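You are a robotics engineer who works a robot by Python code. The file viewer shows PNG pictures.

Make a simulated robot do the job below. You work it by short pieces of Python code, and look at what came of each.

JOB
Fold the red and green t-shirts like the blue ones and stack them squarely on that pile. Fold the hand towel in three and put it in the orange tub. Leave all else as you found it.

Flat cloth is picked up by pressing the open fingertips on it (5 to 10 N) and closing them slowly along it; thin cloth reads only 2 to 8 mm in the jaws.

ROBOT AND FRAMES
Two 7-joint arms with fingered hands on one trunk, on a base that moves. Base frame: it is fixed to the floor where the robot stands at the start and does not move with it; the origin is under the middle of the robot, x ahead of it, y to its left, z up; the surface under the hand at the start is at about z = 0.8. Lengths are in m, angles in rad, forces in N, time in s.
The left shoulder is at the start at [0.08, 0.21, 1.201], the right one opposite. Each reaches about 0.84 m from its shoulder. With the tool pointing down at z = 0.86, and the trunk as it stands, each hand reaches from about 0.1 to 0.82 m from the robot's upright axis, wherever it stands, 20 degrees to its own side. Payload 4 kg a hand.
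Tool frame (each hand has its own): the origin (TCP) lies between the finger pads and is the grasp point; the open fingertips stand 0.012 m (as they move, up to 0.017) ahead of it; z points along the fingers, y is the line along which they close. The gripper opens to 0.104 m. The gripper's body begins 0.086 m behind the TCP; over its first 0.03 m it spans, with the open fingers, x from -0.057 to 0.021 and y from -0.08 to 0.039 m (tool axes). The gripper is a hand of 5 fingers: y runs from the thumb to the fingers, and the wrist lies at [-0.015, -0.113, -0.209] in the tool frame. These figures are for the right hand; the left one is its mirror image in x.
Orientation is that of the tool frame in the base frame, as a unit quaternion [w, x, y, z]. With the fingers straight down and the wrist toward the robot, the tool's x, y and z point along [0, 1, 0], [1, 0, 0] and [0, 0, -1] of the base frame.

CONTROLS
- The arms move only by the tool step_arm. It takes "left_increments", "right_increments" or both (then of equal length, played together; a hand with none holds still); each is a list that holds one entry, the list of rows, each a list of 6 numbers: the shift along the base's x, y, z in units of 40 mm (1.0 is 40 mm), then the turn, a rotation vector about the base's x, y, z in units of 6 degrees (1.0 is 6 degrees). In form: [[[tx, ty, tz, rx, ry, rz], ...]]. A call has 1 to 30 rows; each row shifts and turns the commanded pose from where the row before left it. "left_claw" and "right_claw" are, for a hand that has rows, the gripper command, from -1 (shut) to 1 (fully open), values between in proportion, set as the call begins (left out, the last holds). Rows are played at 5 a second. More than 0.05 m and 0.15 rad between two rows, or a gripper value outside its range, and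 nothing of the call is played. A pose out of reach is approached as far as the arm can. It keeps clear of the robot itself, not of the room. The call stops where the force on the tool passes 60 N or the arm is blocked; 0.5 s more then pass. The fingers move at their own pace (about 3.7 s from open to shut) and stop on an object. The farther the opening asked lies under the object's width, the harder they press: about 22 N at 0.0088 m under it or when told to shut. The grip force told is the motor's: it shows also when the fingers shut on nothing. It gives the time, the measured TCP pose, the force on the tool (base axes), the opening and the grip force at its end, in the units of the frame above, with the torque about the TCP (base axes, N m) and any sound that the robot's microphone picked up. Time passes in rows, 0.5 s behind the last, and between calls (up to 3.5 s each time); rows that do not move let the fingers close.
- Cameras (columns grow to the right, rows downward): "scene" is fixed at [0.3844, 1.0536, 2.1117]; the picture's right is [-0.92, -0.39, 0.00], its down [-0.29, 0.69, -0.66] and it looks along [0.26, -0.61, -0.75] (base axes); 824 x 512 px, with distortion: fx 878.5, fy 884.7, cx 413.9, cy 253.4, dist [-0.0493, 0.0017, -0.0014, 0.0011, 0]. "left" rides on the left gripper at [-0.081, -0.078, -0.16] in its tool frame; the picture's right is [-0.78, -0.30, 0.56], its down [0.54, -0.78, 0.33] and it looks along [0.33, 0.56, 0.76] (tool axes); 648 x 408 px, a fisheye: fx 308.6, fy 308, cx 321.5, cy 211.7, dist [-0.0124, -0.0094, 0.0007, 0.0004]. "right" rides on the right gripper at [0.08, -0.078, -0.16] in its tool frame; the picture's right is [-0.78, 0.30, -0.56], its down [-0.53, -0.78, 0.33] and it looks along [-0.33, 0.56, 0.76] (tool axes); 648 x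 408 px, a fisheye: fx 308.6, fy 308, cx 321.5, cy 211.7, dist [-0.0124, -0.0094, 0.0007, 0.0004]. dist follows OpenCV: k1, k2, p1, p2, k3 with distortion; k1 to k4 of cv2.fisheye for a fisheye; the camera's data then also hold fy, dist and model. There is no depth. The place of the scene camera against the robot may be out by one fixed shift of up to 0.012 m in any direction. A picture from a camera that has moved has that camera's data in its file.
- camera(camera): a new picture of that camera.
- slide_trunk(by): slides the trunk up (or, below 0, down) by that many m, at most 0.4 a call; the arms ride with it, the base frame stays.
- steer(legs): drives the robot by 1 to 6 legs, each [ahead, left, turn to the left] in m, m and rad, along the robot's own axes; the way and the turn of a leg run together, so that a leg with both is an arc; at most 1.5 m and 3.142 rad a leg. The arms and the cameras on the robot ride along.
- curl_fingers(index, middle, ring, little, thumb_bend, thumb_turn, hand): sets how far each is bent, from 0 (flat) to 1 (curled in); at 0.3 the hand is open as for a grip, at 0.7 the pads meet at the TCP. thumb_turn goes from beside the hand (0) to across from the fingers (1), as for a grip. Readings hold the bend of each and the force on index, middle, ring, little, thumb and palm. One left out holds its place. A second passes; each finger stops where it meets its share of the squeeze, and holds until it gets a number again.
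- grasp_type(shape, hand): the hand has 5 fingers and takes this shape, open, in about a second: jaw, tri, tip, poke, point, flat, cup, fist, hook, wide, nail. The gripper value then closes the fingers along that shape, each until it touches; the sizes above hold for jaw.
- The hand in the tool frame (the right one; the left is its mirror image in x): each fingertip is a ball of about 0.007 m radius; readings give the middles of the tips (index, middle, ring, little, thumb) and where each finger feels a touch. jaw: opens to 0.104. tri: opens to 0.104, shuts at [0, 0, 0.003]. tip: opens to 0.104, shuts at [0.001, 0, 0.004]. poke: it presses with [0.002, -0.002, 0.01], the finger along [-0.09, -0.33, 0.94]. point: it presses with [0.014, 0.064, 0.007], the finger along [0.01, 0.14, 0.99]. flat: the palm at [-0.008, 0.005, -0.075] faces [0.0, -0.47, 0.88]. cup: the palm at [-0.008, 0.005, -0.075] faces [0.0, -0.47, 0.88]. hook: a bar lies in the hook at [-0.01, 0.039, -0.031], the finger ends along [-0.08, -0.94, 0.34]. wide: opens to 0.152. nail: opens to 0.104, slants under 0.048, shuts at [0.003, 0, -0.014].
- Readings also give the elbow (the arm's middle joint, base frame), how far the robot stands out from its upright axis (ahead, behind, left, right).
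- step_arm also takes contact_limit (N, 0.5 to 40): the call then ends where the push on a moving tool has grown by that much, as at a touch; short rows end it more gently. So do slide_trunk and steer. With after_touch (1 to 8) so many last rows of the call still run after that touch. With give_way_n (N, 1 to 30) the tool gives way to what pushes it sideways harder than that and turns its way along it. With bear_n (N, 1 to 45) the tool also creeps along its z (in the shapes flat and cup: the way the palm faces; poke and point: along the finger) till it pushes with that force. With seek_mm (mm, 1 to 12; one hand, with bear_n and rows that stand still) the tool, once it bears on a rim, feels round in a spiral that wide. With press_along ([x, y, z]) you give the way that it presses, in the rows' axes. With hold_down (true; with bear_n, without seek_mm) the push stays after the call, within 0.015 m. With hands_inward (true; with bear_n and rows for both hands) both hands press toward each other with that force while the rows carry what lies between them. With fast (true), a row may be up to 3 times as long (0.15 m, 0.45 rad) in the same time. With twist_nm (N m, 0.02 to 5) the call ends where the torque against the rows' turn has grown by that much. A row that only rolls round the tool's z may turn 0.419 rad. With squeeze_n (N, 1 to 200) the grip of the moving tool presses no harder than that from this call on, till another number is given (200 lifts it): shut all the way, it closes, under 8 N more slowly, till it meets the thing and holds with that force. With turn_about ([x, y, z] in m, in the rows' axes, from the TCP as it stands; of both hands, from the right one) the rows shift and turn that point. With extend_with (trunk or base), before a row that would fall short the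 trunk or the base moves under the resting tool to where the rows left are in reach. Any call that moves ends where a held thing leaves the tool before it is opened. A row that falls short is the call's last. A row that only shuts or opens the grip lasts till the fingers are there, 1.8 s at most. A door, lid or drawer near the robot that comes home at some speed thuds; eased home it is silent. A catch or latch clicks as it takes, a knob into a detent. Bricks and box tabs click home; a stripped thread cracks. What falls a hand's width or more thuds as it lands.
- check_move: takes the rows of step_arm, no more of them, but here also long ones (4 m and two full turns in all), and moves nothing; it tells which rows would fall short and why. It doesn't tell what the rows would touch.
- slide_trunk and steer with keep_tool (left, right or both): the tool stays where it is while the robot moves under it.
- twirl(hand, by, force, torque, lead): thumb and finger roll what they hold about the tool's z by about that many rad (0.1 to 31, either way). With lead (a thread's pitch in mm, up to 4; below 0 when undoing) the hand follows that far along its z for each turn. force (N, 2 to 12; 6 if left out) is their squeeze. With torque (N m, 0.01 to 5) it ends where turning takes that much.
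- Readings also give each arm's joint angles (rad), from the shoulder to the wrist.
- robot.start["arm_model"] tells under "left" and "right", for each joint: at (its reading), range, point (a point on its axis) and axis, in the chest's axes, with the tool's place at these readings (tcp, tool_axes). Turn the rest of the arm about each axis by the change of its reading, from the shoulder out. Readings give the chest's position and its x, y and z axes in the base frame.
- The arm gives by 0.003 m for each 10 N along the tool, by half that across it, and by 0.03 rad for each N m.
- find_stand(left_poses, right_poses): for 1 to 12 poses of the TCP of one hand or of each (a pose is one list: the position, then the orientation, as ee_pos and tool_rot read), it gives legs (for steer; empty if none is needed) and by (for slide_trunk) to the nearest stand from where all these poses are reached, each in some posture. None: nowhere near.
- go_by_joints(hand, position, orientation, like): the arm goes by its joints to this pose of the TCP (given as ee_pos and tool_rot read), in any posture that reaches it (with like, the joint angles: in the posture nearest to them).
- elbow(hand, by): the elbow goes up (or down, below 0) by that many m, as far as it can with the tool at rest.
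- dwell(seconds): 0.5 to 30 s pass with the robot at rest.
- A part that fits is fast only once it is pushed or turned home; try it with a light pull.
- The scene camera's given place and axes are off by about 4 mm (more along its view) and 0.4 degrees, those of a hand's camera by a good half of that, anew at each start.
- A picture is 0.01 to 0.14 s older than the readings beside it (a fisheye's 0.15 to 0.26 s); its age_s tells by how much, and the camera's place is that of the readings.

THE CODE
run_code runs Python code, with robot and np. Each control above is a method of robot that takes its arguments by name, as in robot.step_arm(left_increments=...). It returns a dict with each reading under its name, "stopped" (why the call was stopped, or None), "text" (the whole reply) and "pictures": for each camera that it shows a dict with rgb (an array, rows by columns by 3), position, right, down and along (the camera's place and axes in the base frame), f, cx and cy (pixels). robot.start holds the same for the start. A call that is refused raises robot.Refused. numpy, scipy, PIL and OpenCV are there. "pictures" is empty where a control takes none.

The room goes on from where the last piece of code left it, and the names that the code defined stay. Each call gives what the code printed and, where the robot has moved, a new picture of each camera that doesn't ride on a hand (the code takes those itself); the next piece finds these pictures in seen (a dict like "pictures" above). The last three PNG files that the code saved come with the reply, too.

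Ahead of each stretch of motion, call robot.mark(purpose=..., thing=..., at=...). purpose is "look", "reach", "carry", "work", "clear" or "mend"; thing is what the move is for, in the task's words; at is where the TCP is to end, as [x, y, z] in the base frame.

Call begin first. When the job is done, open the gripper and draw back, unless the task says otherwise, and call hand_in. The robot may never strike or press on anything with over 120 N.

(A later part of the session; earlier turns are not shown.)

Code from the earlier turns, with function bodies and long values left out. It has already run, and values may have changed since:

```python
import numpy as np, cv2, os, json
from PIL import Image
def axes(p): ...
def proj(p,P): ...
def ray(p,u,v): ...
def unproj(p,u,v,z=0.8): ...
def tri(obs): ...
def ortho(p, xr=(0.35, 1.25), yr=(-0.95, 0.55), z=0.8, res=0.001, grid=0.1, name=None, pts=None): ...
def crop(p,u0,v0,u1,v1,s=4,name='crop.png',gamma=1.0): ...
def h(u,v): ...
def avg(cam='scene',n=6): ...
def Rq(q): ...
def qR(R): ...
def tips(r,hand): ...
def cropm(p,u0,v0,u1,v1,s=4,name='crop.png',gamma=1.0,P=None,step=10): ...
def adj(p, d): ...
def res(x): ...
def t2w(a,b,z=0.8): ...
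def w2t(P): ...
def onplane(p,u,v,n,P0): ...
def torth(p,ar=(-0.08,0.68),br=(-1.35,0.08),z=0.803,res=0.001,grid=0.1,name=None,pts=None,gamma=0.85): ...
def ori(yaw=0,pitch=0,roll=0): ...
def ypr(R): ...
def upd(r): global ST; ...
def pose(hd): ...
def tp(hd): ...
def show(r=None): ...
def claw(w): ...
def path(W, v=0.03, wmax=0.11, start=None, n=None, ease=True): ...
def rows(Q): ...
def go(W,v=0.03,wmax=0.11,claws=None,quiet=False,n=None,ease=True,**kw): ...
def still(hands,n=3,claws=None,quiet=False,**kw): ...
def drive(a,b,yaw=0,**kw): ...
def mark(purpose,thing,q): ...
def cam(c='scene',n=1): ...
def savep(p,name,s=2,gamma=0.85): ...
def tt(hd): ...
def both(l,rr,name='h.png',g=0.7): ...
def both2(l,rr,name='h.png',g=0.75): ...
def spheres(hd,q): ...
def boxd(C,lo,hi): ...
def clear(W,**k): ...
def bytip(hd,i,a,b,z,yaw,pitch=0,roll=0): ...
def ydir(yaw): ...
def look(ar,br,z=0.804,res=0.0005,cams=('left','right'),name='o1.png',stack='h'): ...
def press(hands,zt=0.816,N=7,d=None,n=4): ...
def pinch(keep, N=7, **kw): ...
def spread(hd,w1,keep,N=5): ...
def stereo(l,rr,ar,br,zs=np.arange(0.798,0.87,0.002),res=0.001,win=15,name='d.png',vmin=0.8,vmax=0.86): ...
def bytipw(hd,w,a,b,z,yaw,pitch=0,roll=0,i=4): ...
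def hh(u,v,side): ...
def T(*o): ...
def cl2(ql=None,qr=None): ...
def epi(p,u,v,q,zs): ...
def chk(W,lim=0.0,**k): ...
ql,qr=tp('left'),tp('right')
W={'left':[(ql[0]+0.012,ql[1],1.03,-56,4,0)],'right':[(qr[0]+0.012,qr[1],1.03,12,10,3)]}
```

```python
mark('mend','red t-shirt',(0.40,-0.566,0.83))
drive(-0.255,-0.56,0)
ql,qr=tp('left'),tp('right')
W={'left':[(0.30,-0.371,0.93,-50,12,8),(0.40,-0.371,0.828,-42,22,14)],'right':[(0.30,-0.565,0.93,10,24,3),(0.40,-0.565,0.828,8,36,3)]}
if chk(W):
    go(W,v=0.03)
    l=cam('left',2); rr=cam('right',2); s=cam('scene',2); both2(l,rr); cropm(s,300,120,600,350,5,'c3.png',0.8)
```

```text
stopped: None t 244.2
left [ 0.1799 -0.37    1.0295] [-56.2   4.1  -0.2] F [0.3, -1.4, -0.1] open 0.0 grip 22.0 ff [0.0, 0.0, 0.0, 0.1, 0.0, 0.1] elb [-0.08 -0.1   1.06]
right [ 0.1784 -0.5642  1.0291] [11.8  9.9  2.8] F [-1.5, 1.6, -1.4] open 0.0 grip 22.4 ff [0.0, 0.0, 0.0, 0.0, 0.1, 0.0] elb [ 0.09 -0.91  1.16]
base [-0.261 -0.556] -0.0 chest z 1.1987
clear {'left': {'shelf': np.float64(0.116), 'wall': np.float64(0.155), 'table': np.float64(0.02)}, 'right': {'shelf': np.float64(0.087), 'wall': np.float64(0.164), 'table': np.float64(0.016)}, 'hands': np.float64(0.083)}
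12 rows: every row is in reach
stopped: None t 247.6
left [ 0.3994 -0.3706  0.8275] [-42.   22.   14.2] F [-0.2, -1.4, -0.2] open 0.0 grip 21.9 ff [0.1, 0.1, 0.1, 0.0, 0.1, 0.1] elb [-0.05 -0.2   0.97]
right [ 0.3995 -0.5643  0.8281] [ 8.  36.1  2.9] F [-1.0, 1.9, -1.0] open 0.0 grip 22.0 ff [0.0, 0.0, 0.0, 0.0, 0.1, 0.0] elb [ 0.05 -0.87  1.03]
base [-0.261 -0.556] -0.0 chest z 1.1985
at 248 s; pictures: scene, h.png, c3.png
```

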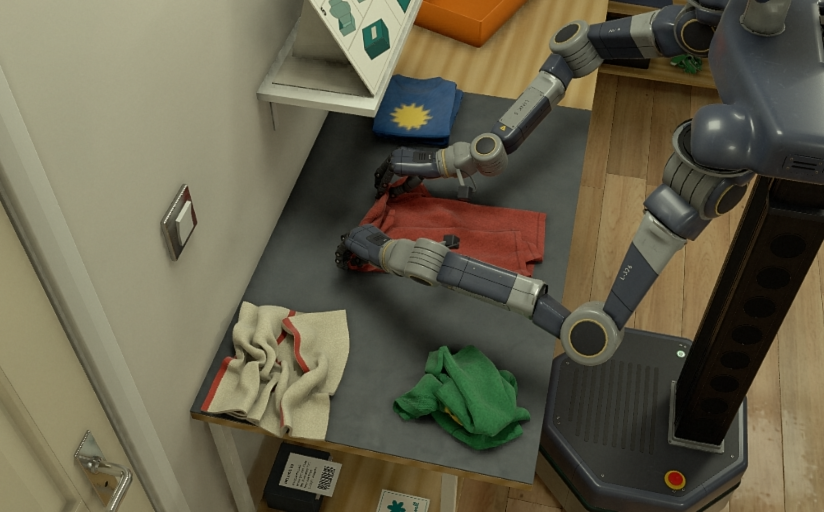

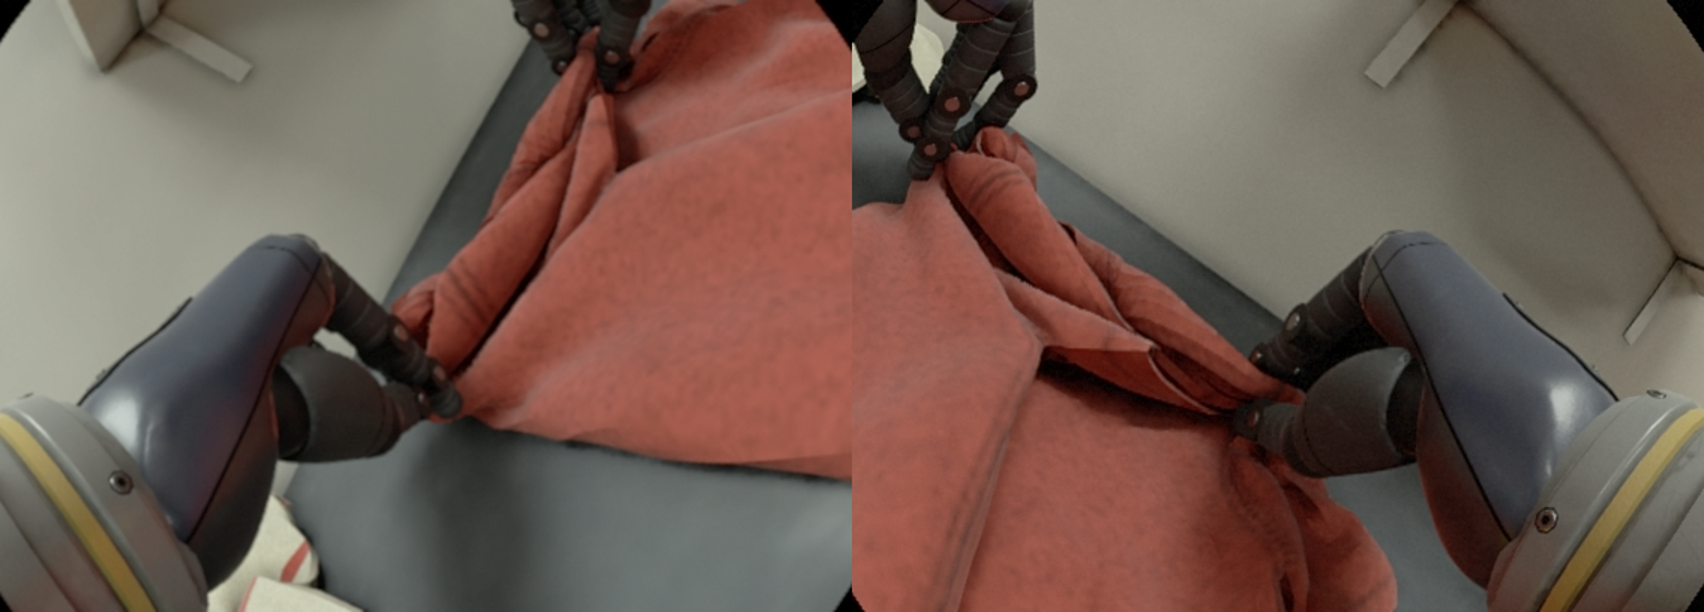

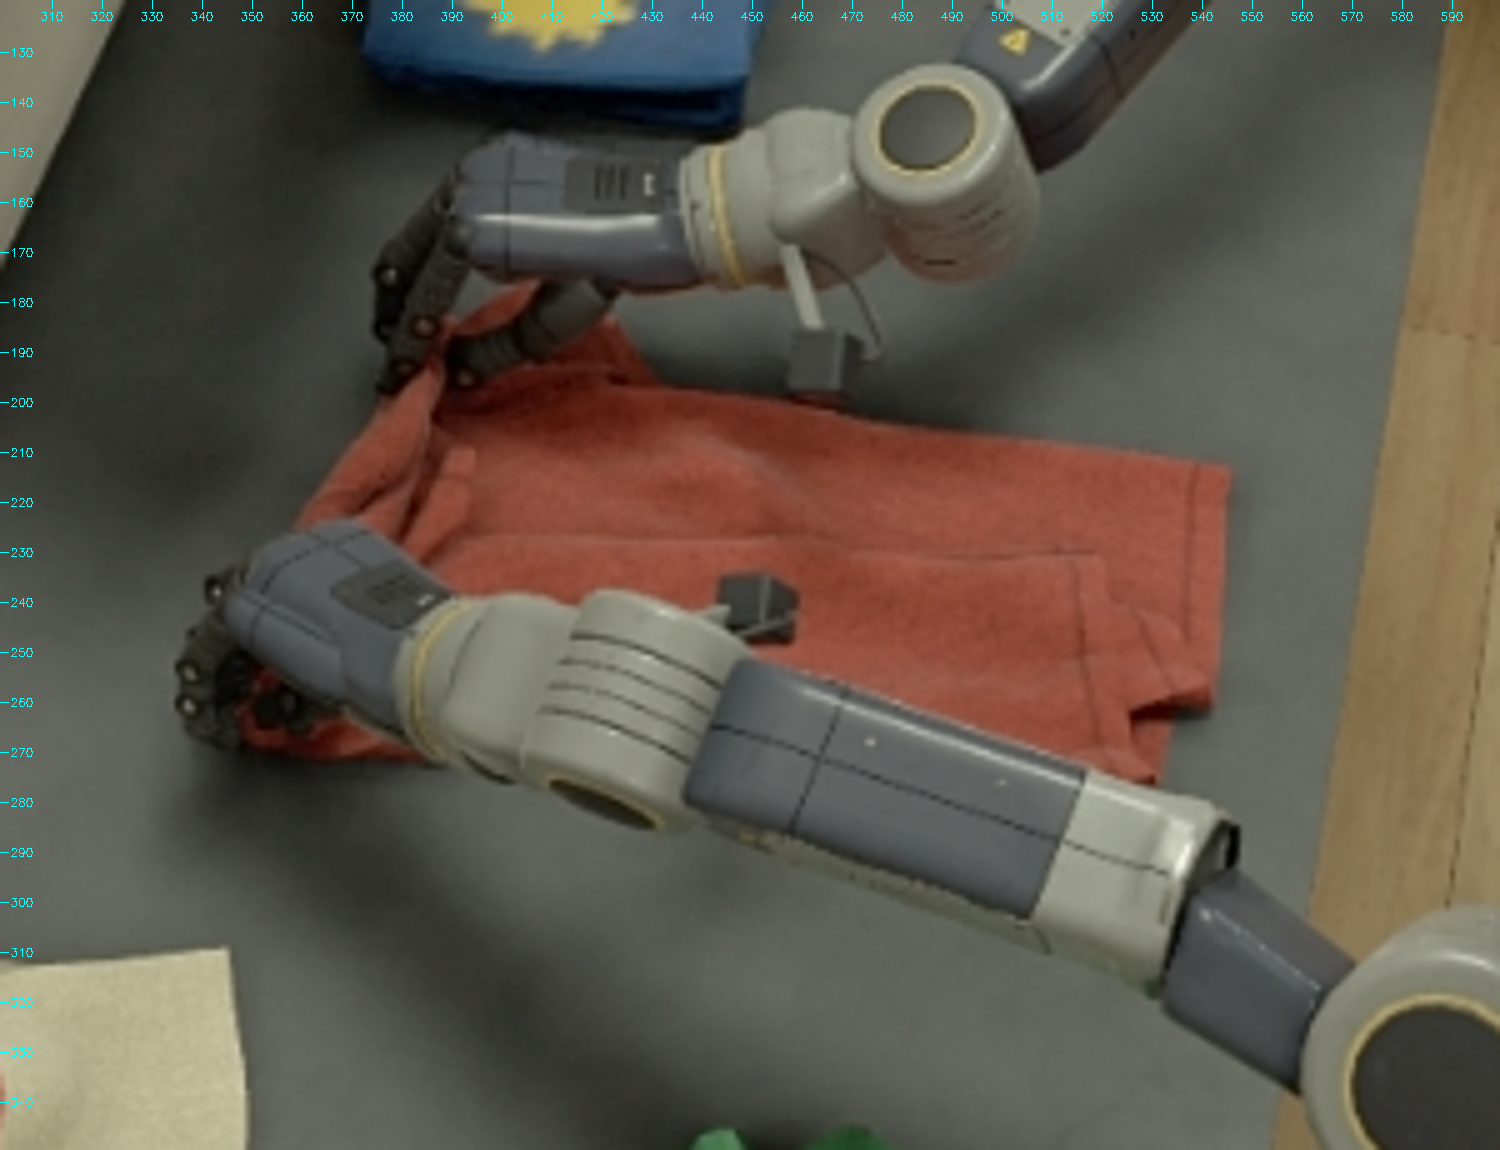

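```python
A=torth(s,ar=(0.0,0.5),br=(-0.72,-0.28),z=0.806,res=0.0005,grid=0.05,gamma=0.7)
B=torth(rr,ar=(0.0,0.5),br=(-0.72,-0.28),z=0.812,res=0.0005,grid=0.05,gamma=0.7)
Image.fromarray(np.hstack([A,B])).save('o1.png')
savep(rr,'c1.png',2,0.7); savep(l,'c2.png',2,0.7)
```

```text
at 248 s; pictures: o1.png, c1.png, c2.png
```

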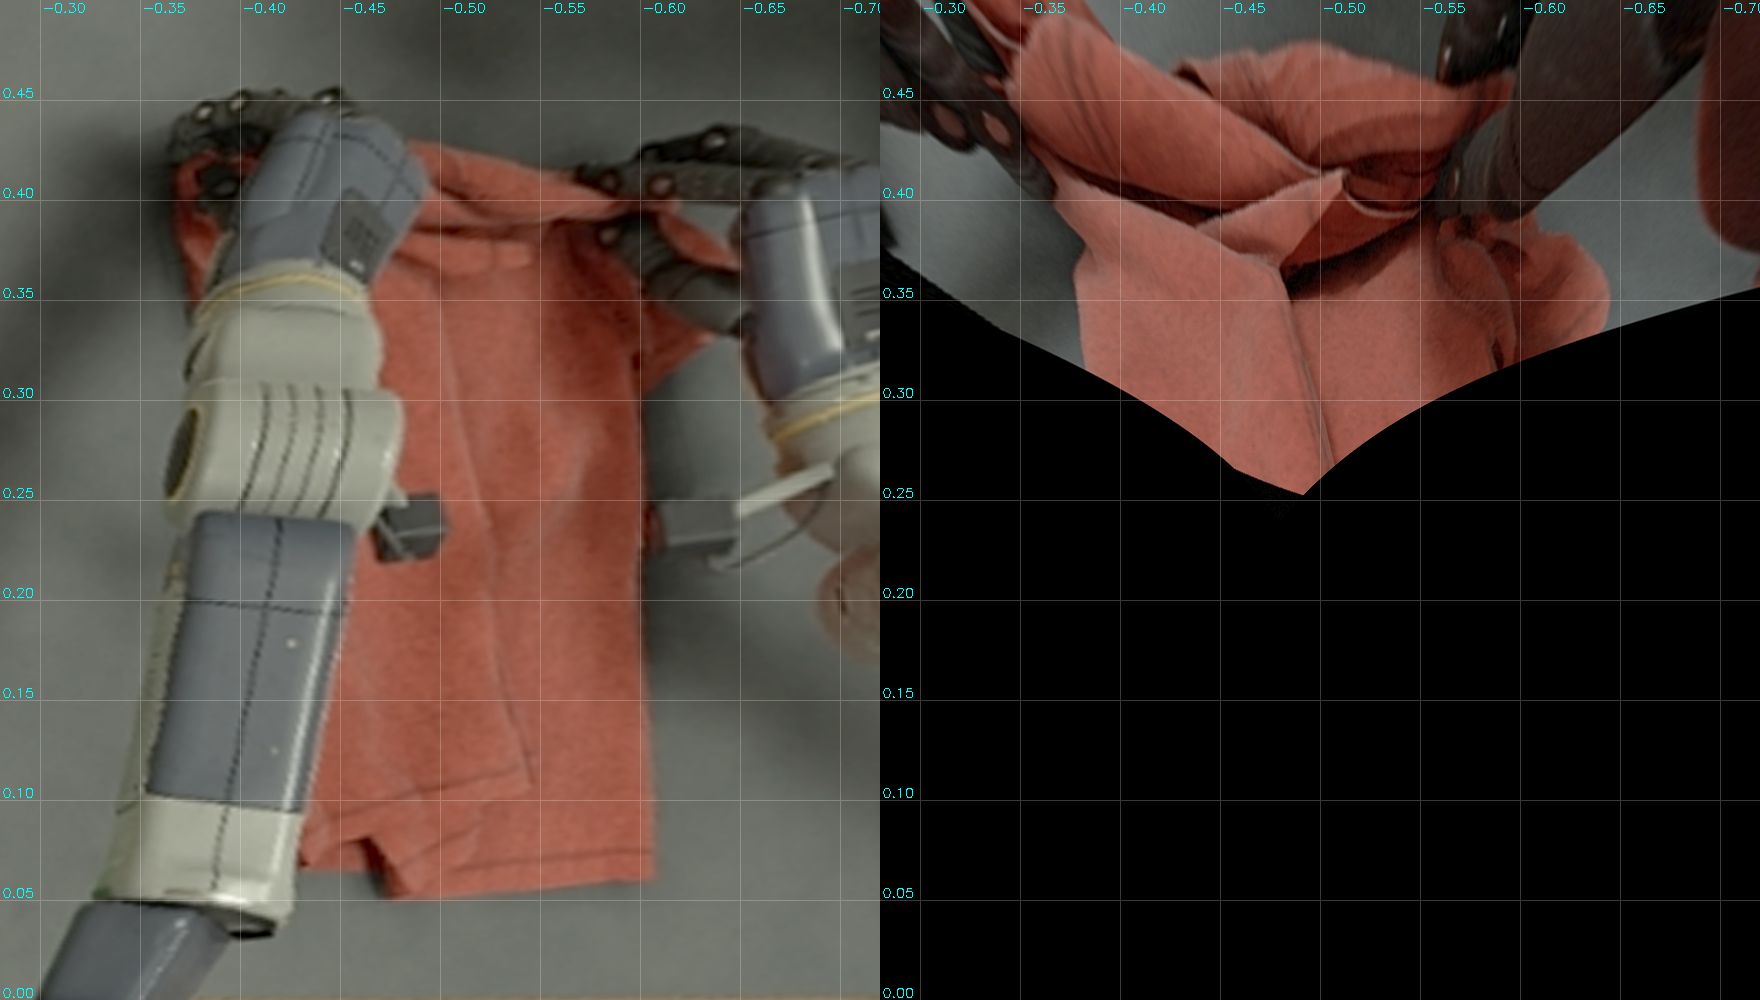

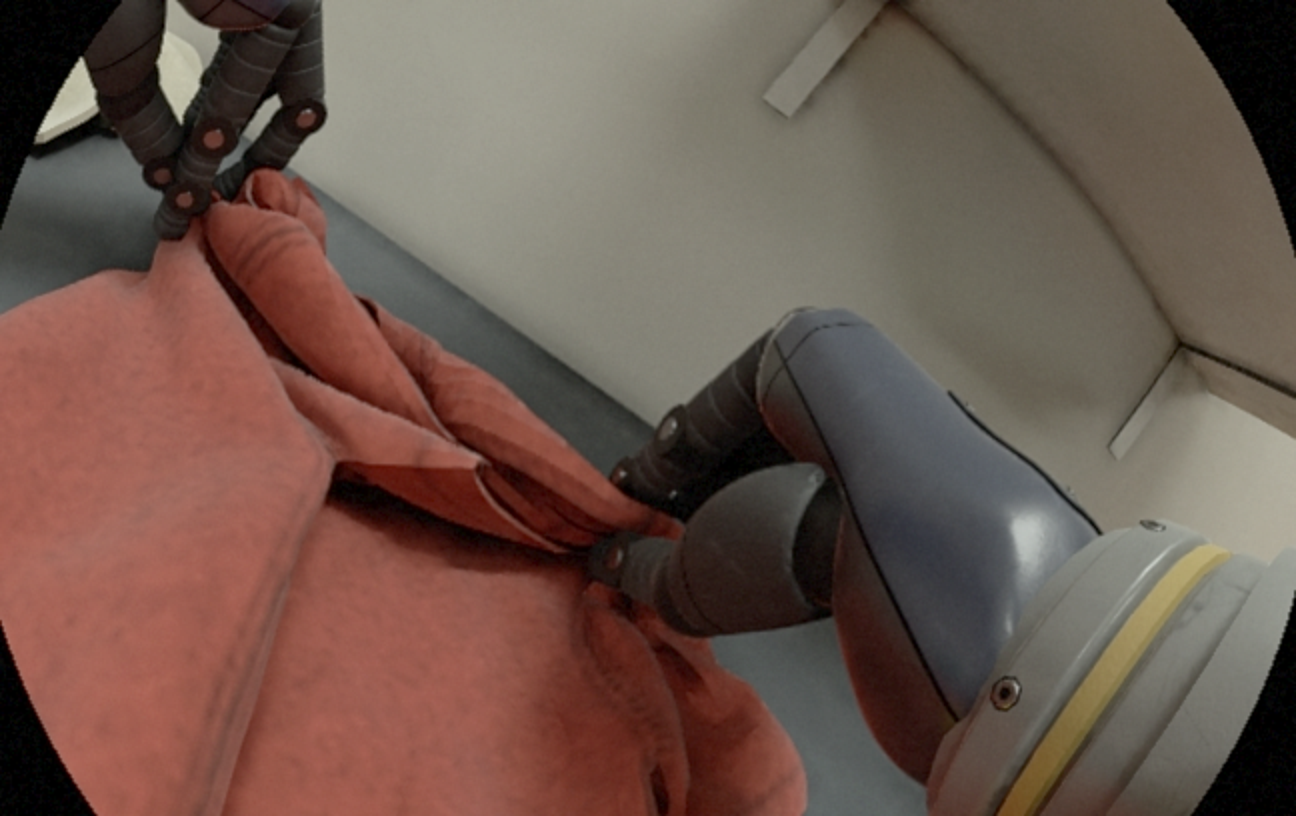

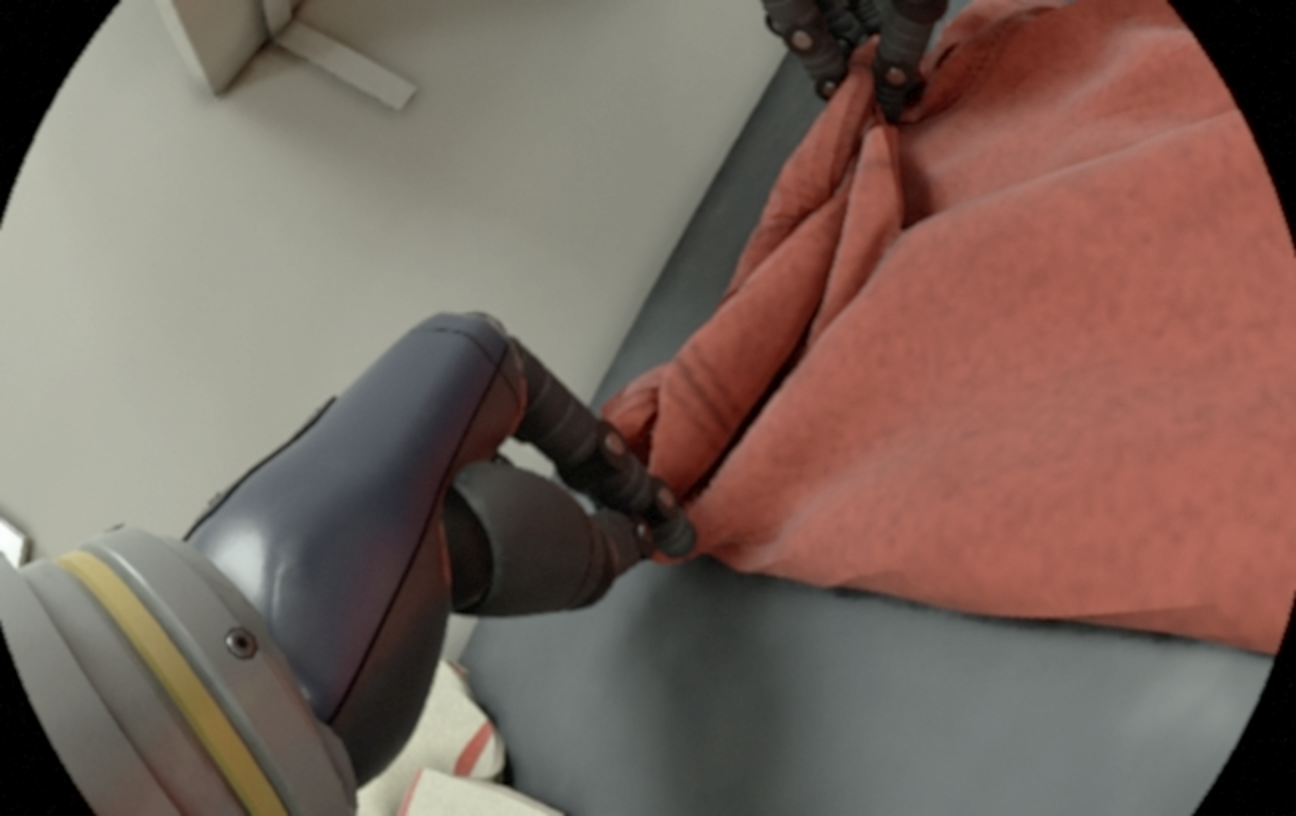

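```python
tl,tr=tt('left')[4],tt('right')[4]; print(tl,tr)
W={'left':[bytipw('left',0.035,tl[0]+0.012,tl[1]+0.002,0.822,-38,24,10),bytipw('left',0.04,tl[0]+0.05,tl[1]+0.006,0.818,-32,28,6),bytipw('left',0.04,tl[0]+0.065,tl[1]+0.006,0.86,-30,28,4)],
   'right':[bytipw('right',0.035,tr[0]+0.012,tr[1]-0.002,0.820,6,36,3),bytipw('right',0.04,tr[0]+0.06,tr[1]-0.012,0.814,2,38,3),bytipw('right',0.04,tr[0]+0.075,tr[1]-0.015,0.86,2,38,3)]}
print(np.round(W['left'],3),np.round(W['right'],3))
if chk(W,v=0.012):
    mark('mend','red t-shirt',W['right'][-1])
    go({h:W[h][:1] for h in W},n=6,ease=False,claws={'left':claw(0.04),'right':claw(0.04)},quiet=True)
    go({h:W[h][1:] for h in W},v=0.015)
    l=cam('left',2); rr=cam('right',2); s=cam('scene',2); both2(l,rr)
    look((0.25,0.55),(-0.72,-0.28),z=0.812,res=0.0005)
```

```text
[ 0.40532645 -0.37103931  0.8306441 ] [ 0.39515061 -0.56529826  0.82125762]
[[  0.434  -0.382   0.835 -38.     24.     10.   ]
 [  0.474  -0.377   0.833 -32.     28.      6.   ]
 [  0.49   -0.376   0.875 -30.     28.      4.   ]] [[ 0.425 -0.566  0.837  6.    36.     3.   ]
 [ 0.475 -0.577  0.833  2.    38.     3.   ]
 [ 0.49  -0.58   0.879  2.    38.     3.   ]]
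clear {'left': {'shelf': np.float64(0.131), 'wall': np.float64(0.065), 'table': np.float64(0.019)}, 'right': {'shelf': np.float64(0.097), 'wall': np.float64(0.079), 'table': np.float64(0.016)}, 'hands': np.float64(0.065)}
14 rows: every row is in reach
stopped: None t 251.7
left [ 0.4898 -0.3758  0.8759] [-30.4  27.8   4.5] F [0.6, -1.5, -0.3] open 0.0406 grip 0.1 ff [0.1, 0.0, 0.0, 0.0, 0.1, 0.0] elb [ 0.02 -0.22  1.01]
right [ 0.4891 -0.5797  0.8789] [ 1.7 38.   3.2] F [-0.2, 1.0, 0.3] open 0.0403 grip 0.1 ff [0.0, 0.0, 0.0, 0.0, 0.0, 0.1] elb [ 0.09 -0.83  1.07]
base [-0.261 -0.556] -0.0 chest z 1.1987
at 252 s; pictures: scene, h.png, o1.png
```

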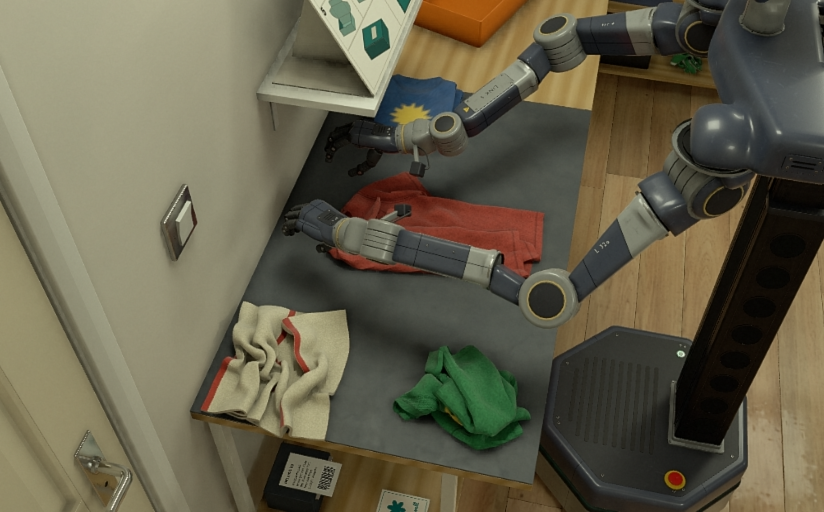

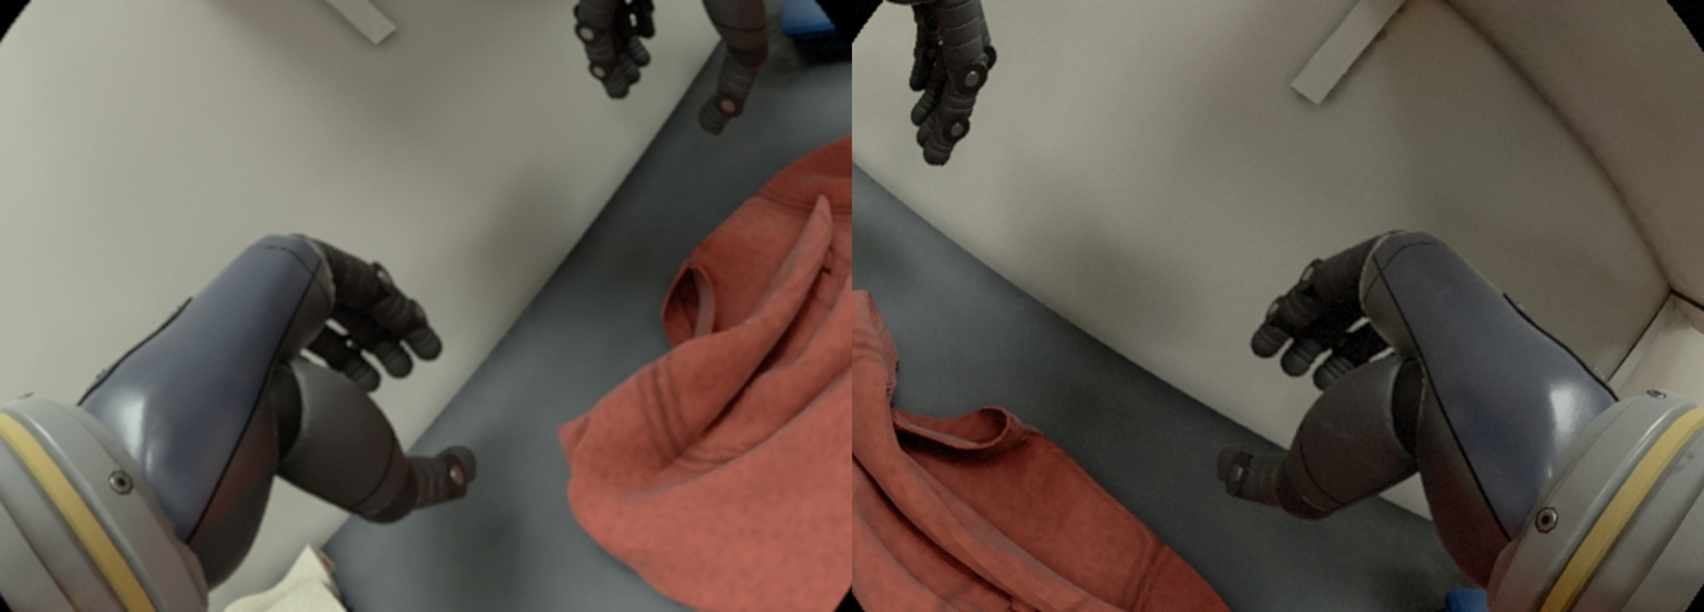

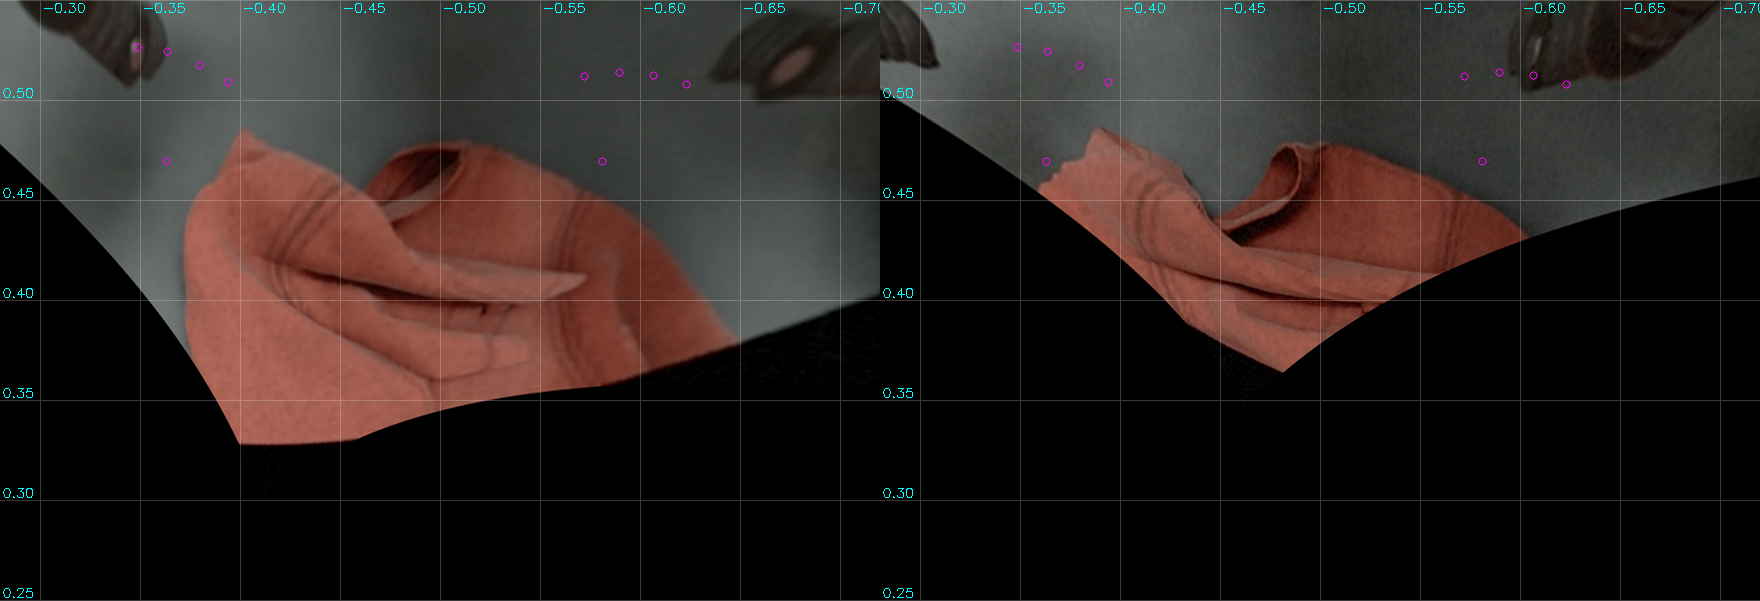

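```python
W={'left':[(0.32,-0.42,0.92,-55,15,0),(0.122,-0.522,0.86,-88,0,0)],
   'right':[(0.30,-0.66,0.92,35,20,0),(0.085,-0.70,0.875,75,0,0)]}
if chk(W):
    mark('mend','red t-shirt',W['left'][-1])
    go(W,v=0.035,claws={'left':claw(0.025),'right':claw(0.025)})
    l=cam('left',2); rr=cam('right',2); s=cam('scene',2); both2(l,rr)
    look((-0.02,0.3),(-0.70,-0.32),z=0.808,res=0.0005)
    torth(s,ar=(0.0,0.52),br=(-0.74,-0.28),z=0.806,res=0.0005,grid=0.05,gamma=0.7,name='o2.png');
```

```text
clear {'left': {'shelf': np.float64(0.088), 'wall': np.float64(0.065), 'table': np.float64(0.045)}, 'right': {'shelf': np.float64(0.061), 'wall': np.float64(0.079), 'table': np.float64(0.06)}, 'hands': np.float64(0.049)}
17 rows: every row is in reach
stopped: None t 257.0
left [ 0.1216 -0.5228  0.8602] [-87.7   0.3   0.2] F [0.4, 0.7, -0.6] open 0.0264 grip 0.0 ff [0.0, 0.1, 0.1, 0.1, 0.0, 0.0] elb [-0.04 -0.17  1.  ]
right [ 0.0855 -0.7006  0.8754] [75.2  0.1 -0.1] F [-0.7, 0.2, -0.4] open 0.0273 grip 0.0 ff [0.0, 0.1, 0.0, 0.1, 0.0, 0.1] elb [-0.17 -0.92  0.94]
base [-0.261 -0.556] -0.0 chest z 1.1987
at 257 s; pictures: scene, h.png, o1.png, o2.png
```

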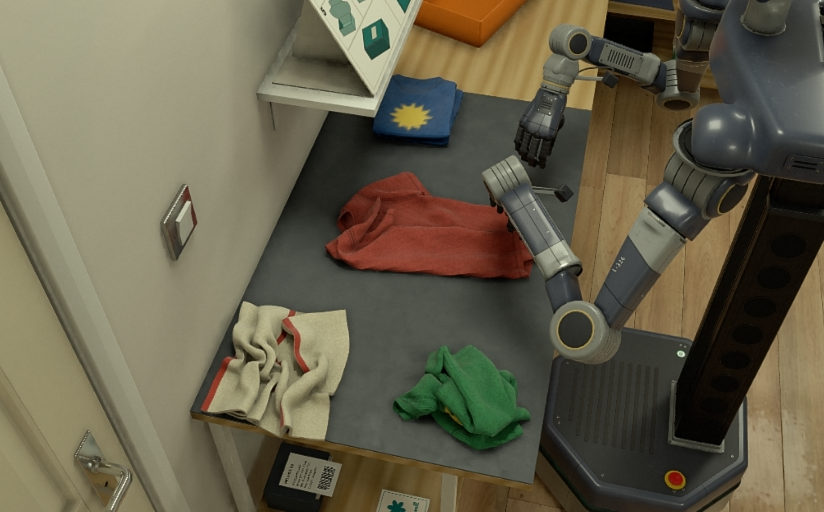

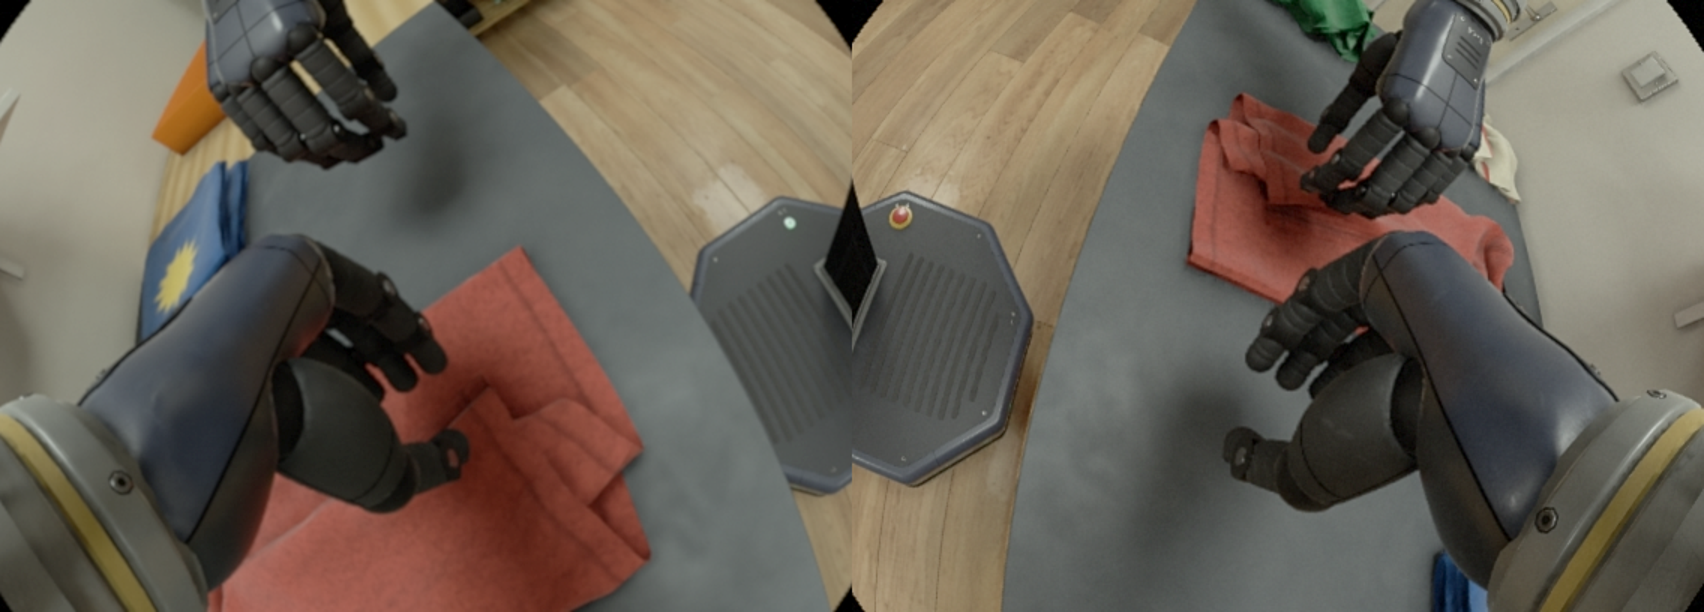

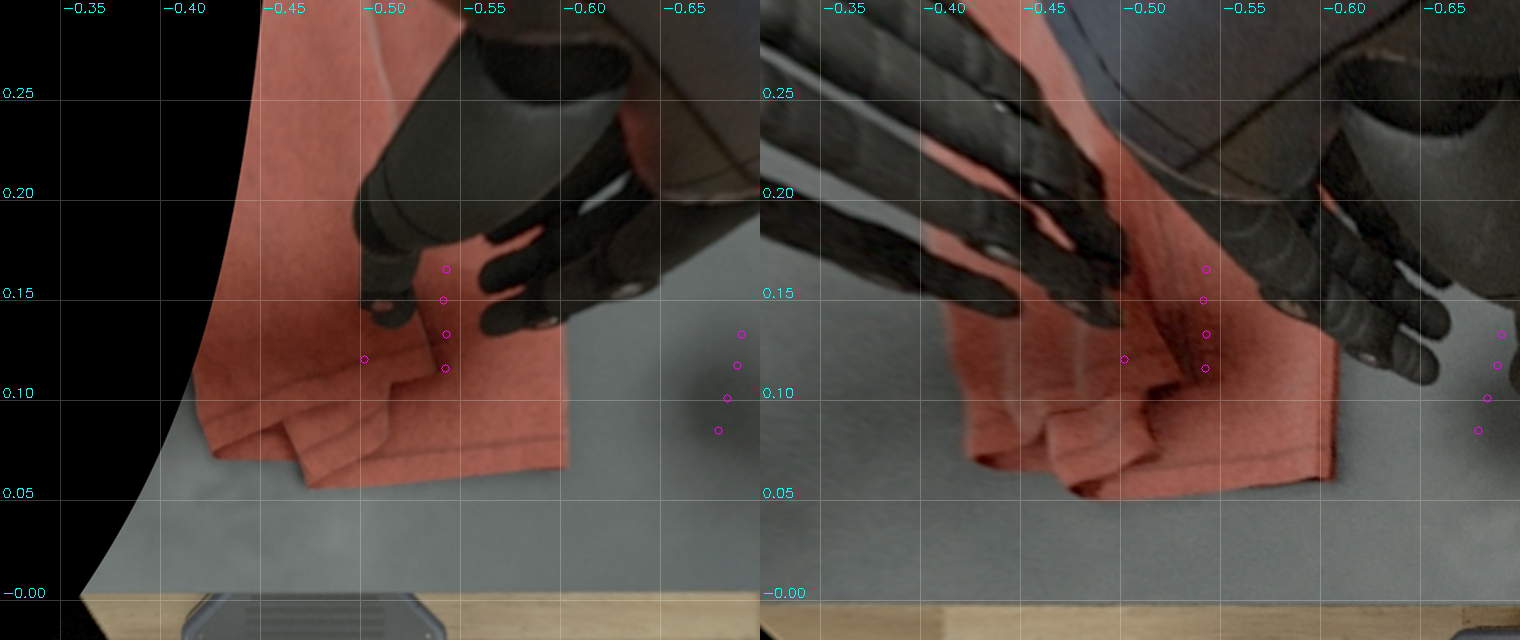

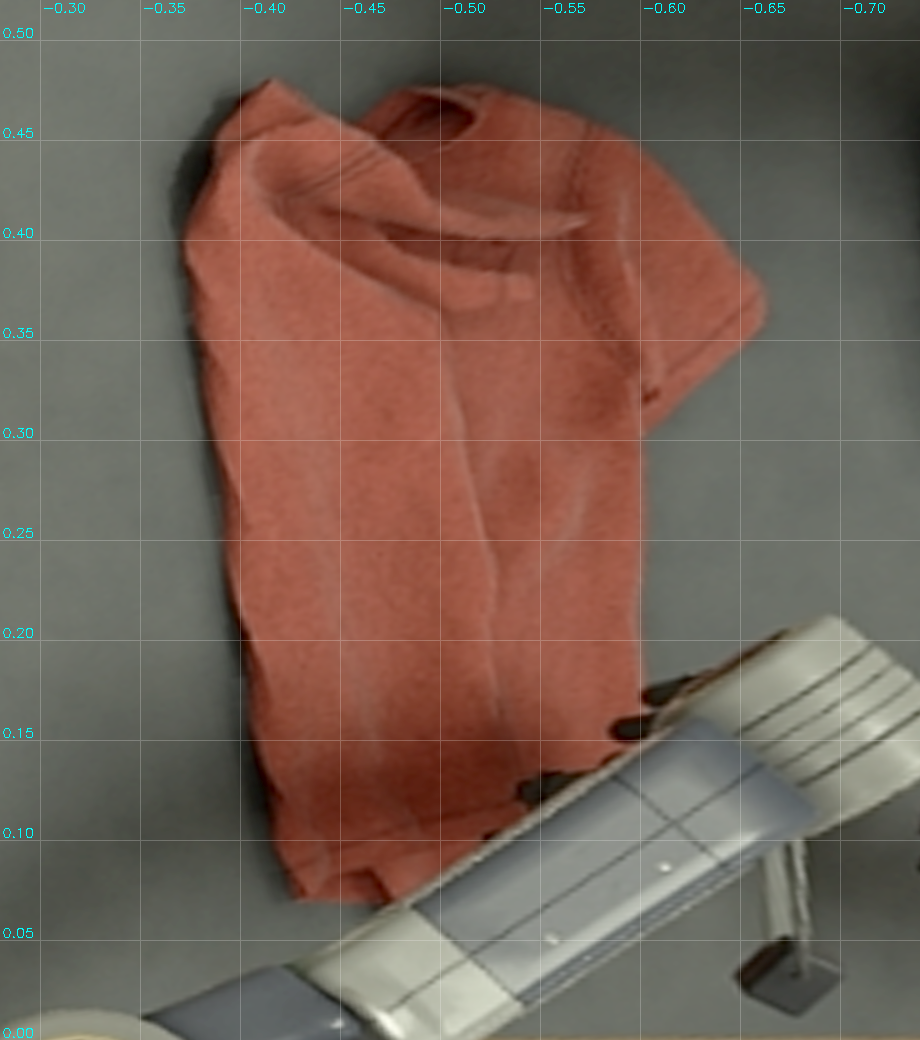

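```python
W={'left':[(0.128,-0.524,0.821,-86,-7,0)]}
mark('mend','red t-shirt',W['left'][-1])
go(W,v=0.02)
r=pinch({'left':-1},N=3)
q=tp('left')
go({'left':[(q[0]-0.004,q[1]+0.015,0.855,-86,-5,0),(q[0]-0.02,q[1]+0.075,0.90,-86,0,0)]},v=0.025)
l=cam('left',2); rr=cam('right',2); s=cam('scene',2); both2(l,rr)
```

```text
stopped: None t 258.6
left [ 0.1281 -0.5236  0.8208] [-86.   -7.1  -0.3] F [-0.6, 0.3, -0.5] open 0.0264 grip 0.2 ff [0.1, 0.0, 0.1, 0.0, 0.0, 0.1] elb [-0.02 -0.18  1.  ]
right [ 0.0855 -0.7008  0.8755] [75.1  0.1  0. ] F [-0.5, 0.9, -1.0] open 0.0273 grip 0.1 ff [0.1, 0.1, 0.0, 0.0, 0.0, 0.0] elb [-0.17 -0.92  0.94]
base [-0.261 -0.556] -0.0 chest z 1.1987
stopped: None t 260.6
left [ 0.1271 -0.5092  0.8163] [-86.   -7.1  -0.3] F [-1.4, 0.1, 1.2] open 0.0 grip 21.9 ff [0.0, 0.0, 0.1, 0.1, 0.0, 0.0] elb [-0.03 -0.17  1.  ]
right [ 0.0854 -0.7007  0.8755] [75.1  0.1  0. ] F [-0.5, 0.9, -1.0] open 0.0273 grip 0.0 ff [0.1, 0.1, 0.0, 0.0, 0.0, 0.0] elb [-0.17 -0.92  0.94]
base [-0.261 -0.556] -0.0 chest z 1.1987
stopped: None t 262.5
left [ 0.1069 -0.4344  0.8991] [-86.   -0.1   0.2] F [0.3, -0.3, -0.8] open 0.0 grip 22.0 ff [0.1, 0.0, 0.0, 0.1, 0.0, 0.0] elb [-0.1  -0.12  1.02]
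right [ 0.0855 -0.7003  0.8756] [75.1  0.1  0. ] F [-1.0, 0.7, -0.9] open 0.0273 grip 0.1 ff [0.0, 0.0, 0.0, 0.1, 0.1, 0.0] elb [-0.17 -0.92  0.94]
base [-0.261 -0.556] -0.0 chest z 1.1987
at 263 s; pictures: scene, h.png
```

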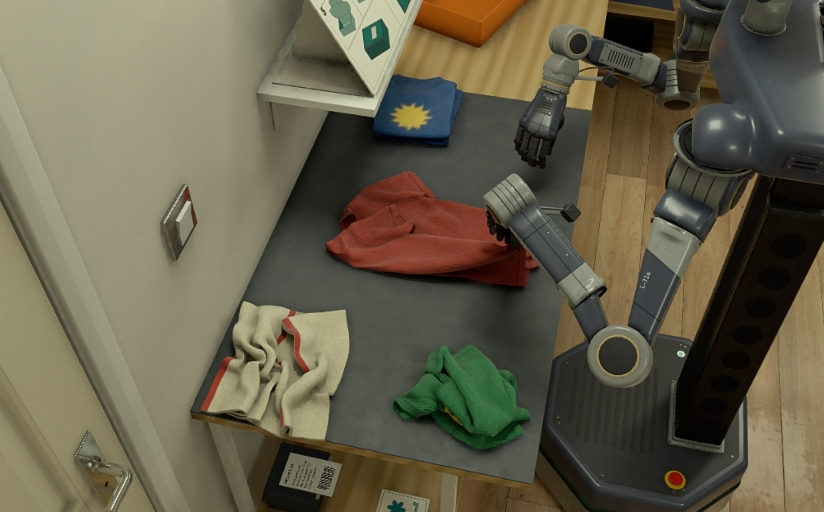

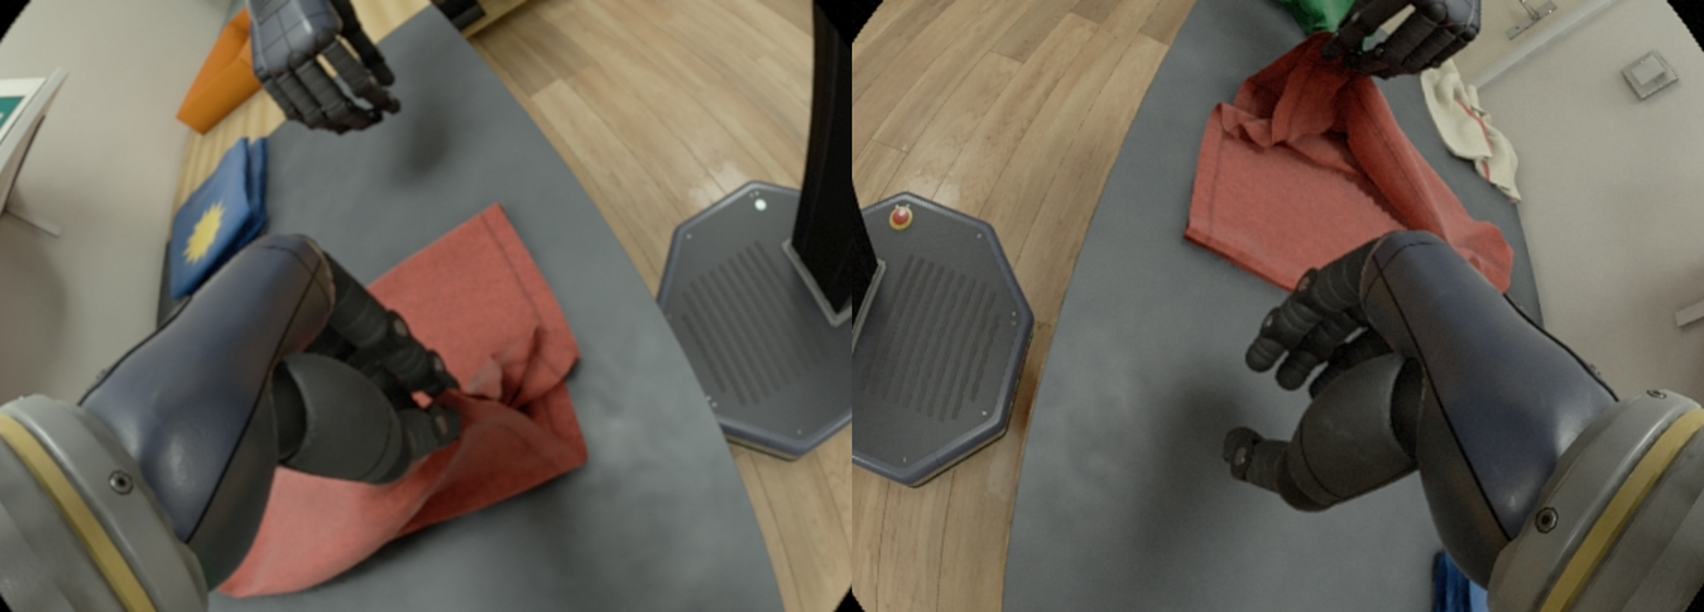

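```python
W={'left':[(0.095,-0.40,0.90,-86,0,0),(0.09,-0.375,0.895,-86,0,0)],
   'right':[(0.08,-0.62,0.86,62,0,0),(0.079,-0.586,0.828,56,0,0)]}
if chk(W):
    mark('mend','red t-shirt',W['right'][-1])
    go(W,v=0.025,claws={'right':claw(0.022)})
    print(tt('right').round(3))
    look((-0.02,0.3),(-0.70,-0.28),z=0.806,res=0.0005)
```

```text
clear {'left': {'shelf': np.float64(0.235), 'wall': np.float64(0.422), 'table': np.float64(0.08)}, 'right': {'shelf': np.float64(0.244), 'wall': np.float64(0.448), 'table': np.float64(0.013)}, 'hands': np.float64(0.097)}
5 rows: every row is in reach
stopped: None t 265.0
left [ 0.09   -0.3741  0.8952] [-86.   -0.   -0.3] F [-0.3, -1.8, -0.4] open 0.0 grip 21.9 ff [0.1, 0.0, 0.1, 0.0, 0.0, 0.1] elb [-0.15 -0.11  1.02]
right [ 0.0781 -0.5856  0.8279] [55.9  0.1  0.1] F [-0.9, -0.9, -1.1] open 0.0232 grip 0.1 ff [0.1, 0.0, 0.0, 0.0, 0.0, 0.0] elb [-0.18 -0.87  0.92]
base [-0.261 -0.556] -0.0 chest z 1.1987
[[ 0.083 -0.568  0.823]
 [ 0.097 -0.578  0.825]
 [ 0.111 -0.586  0.828]
 [ 0.126 -0.592  0.84 ]
 [ 0.068 -0.6    0.826]]
at 265 s; pictures: scene, o1.png
```

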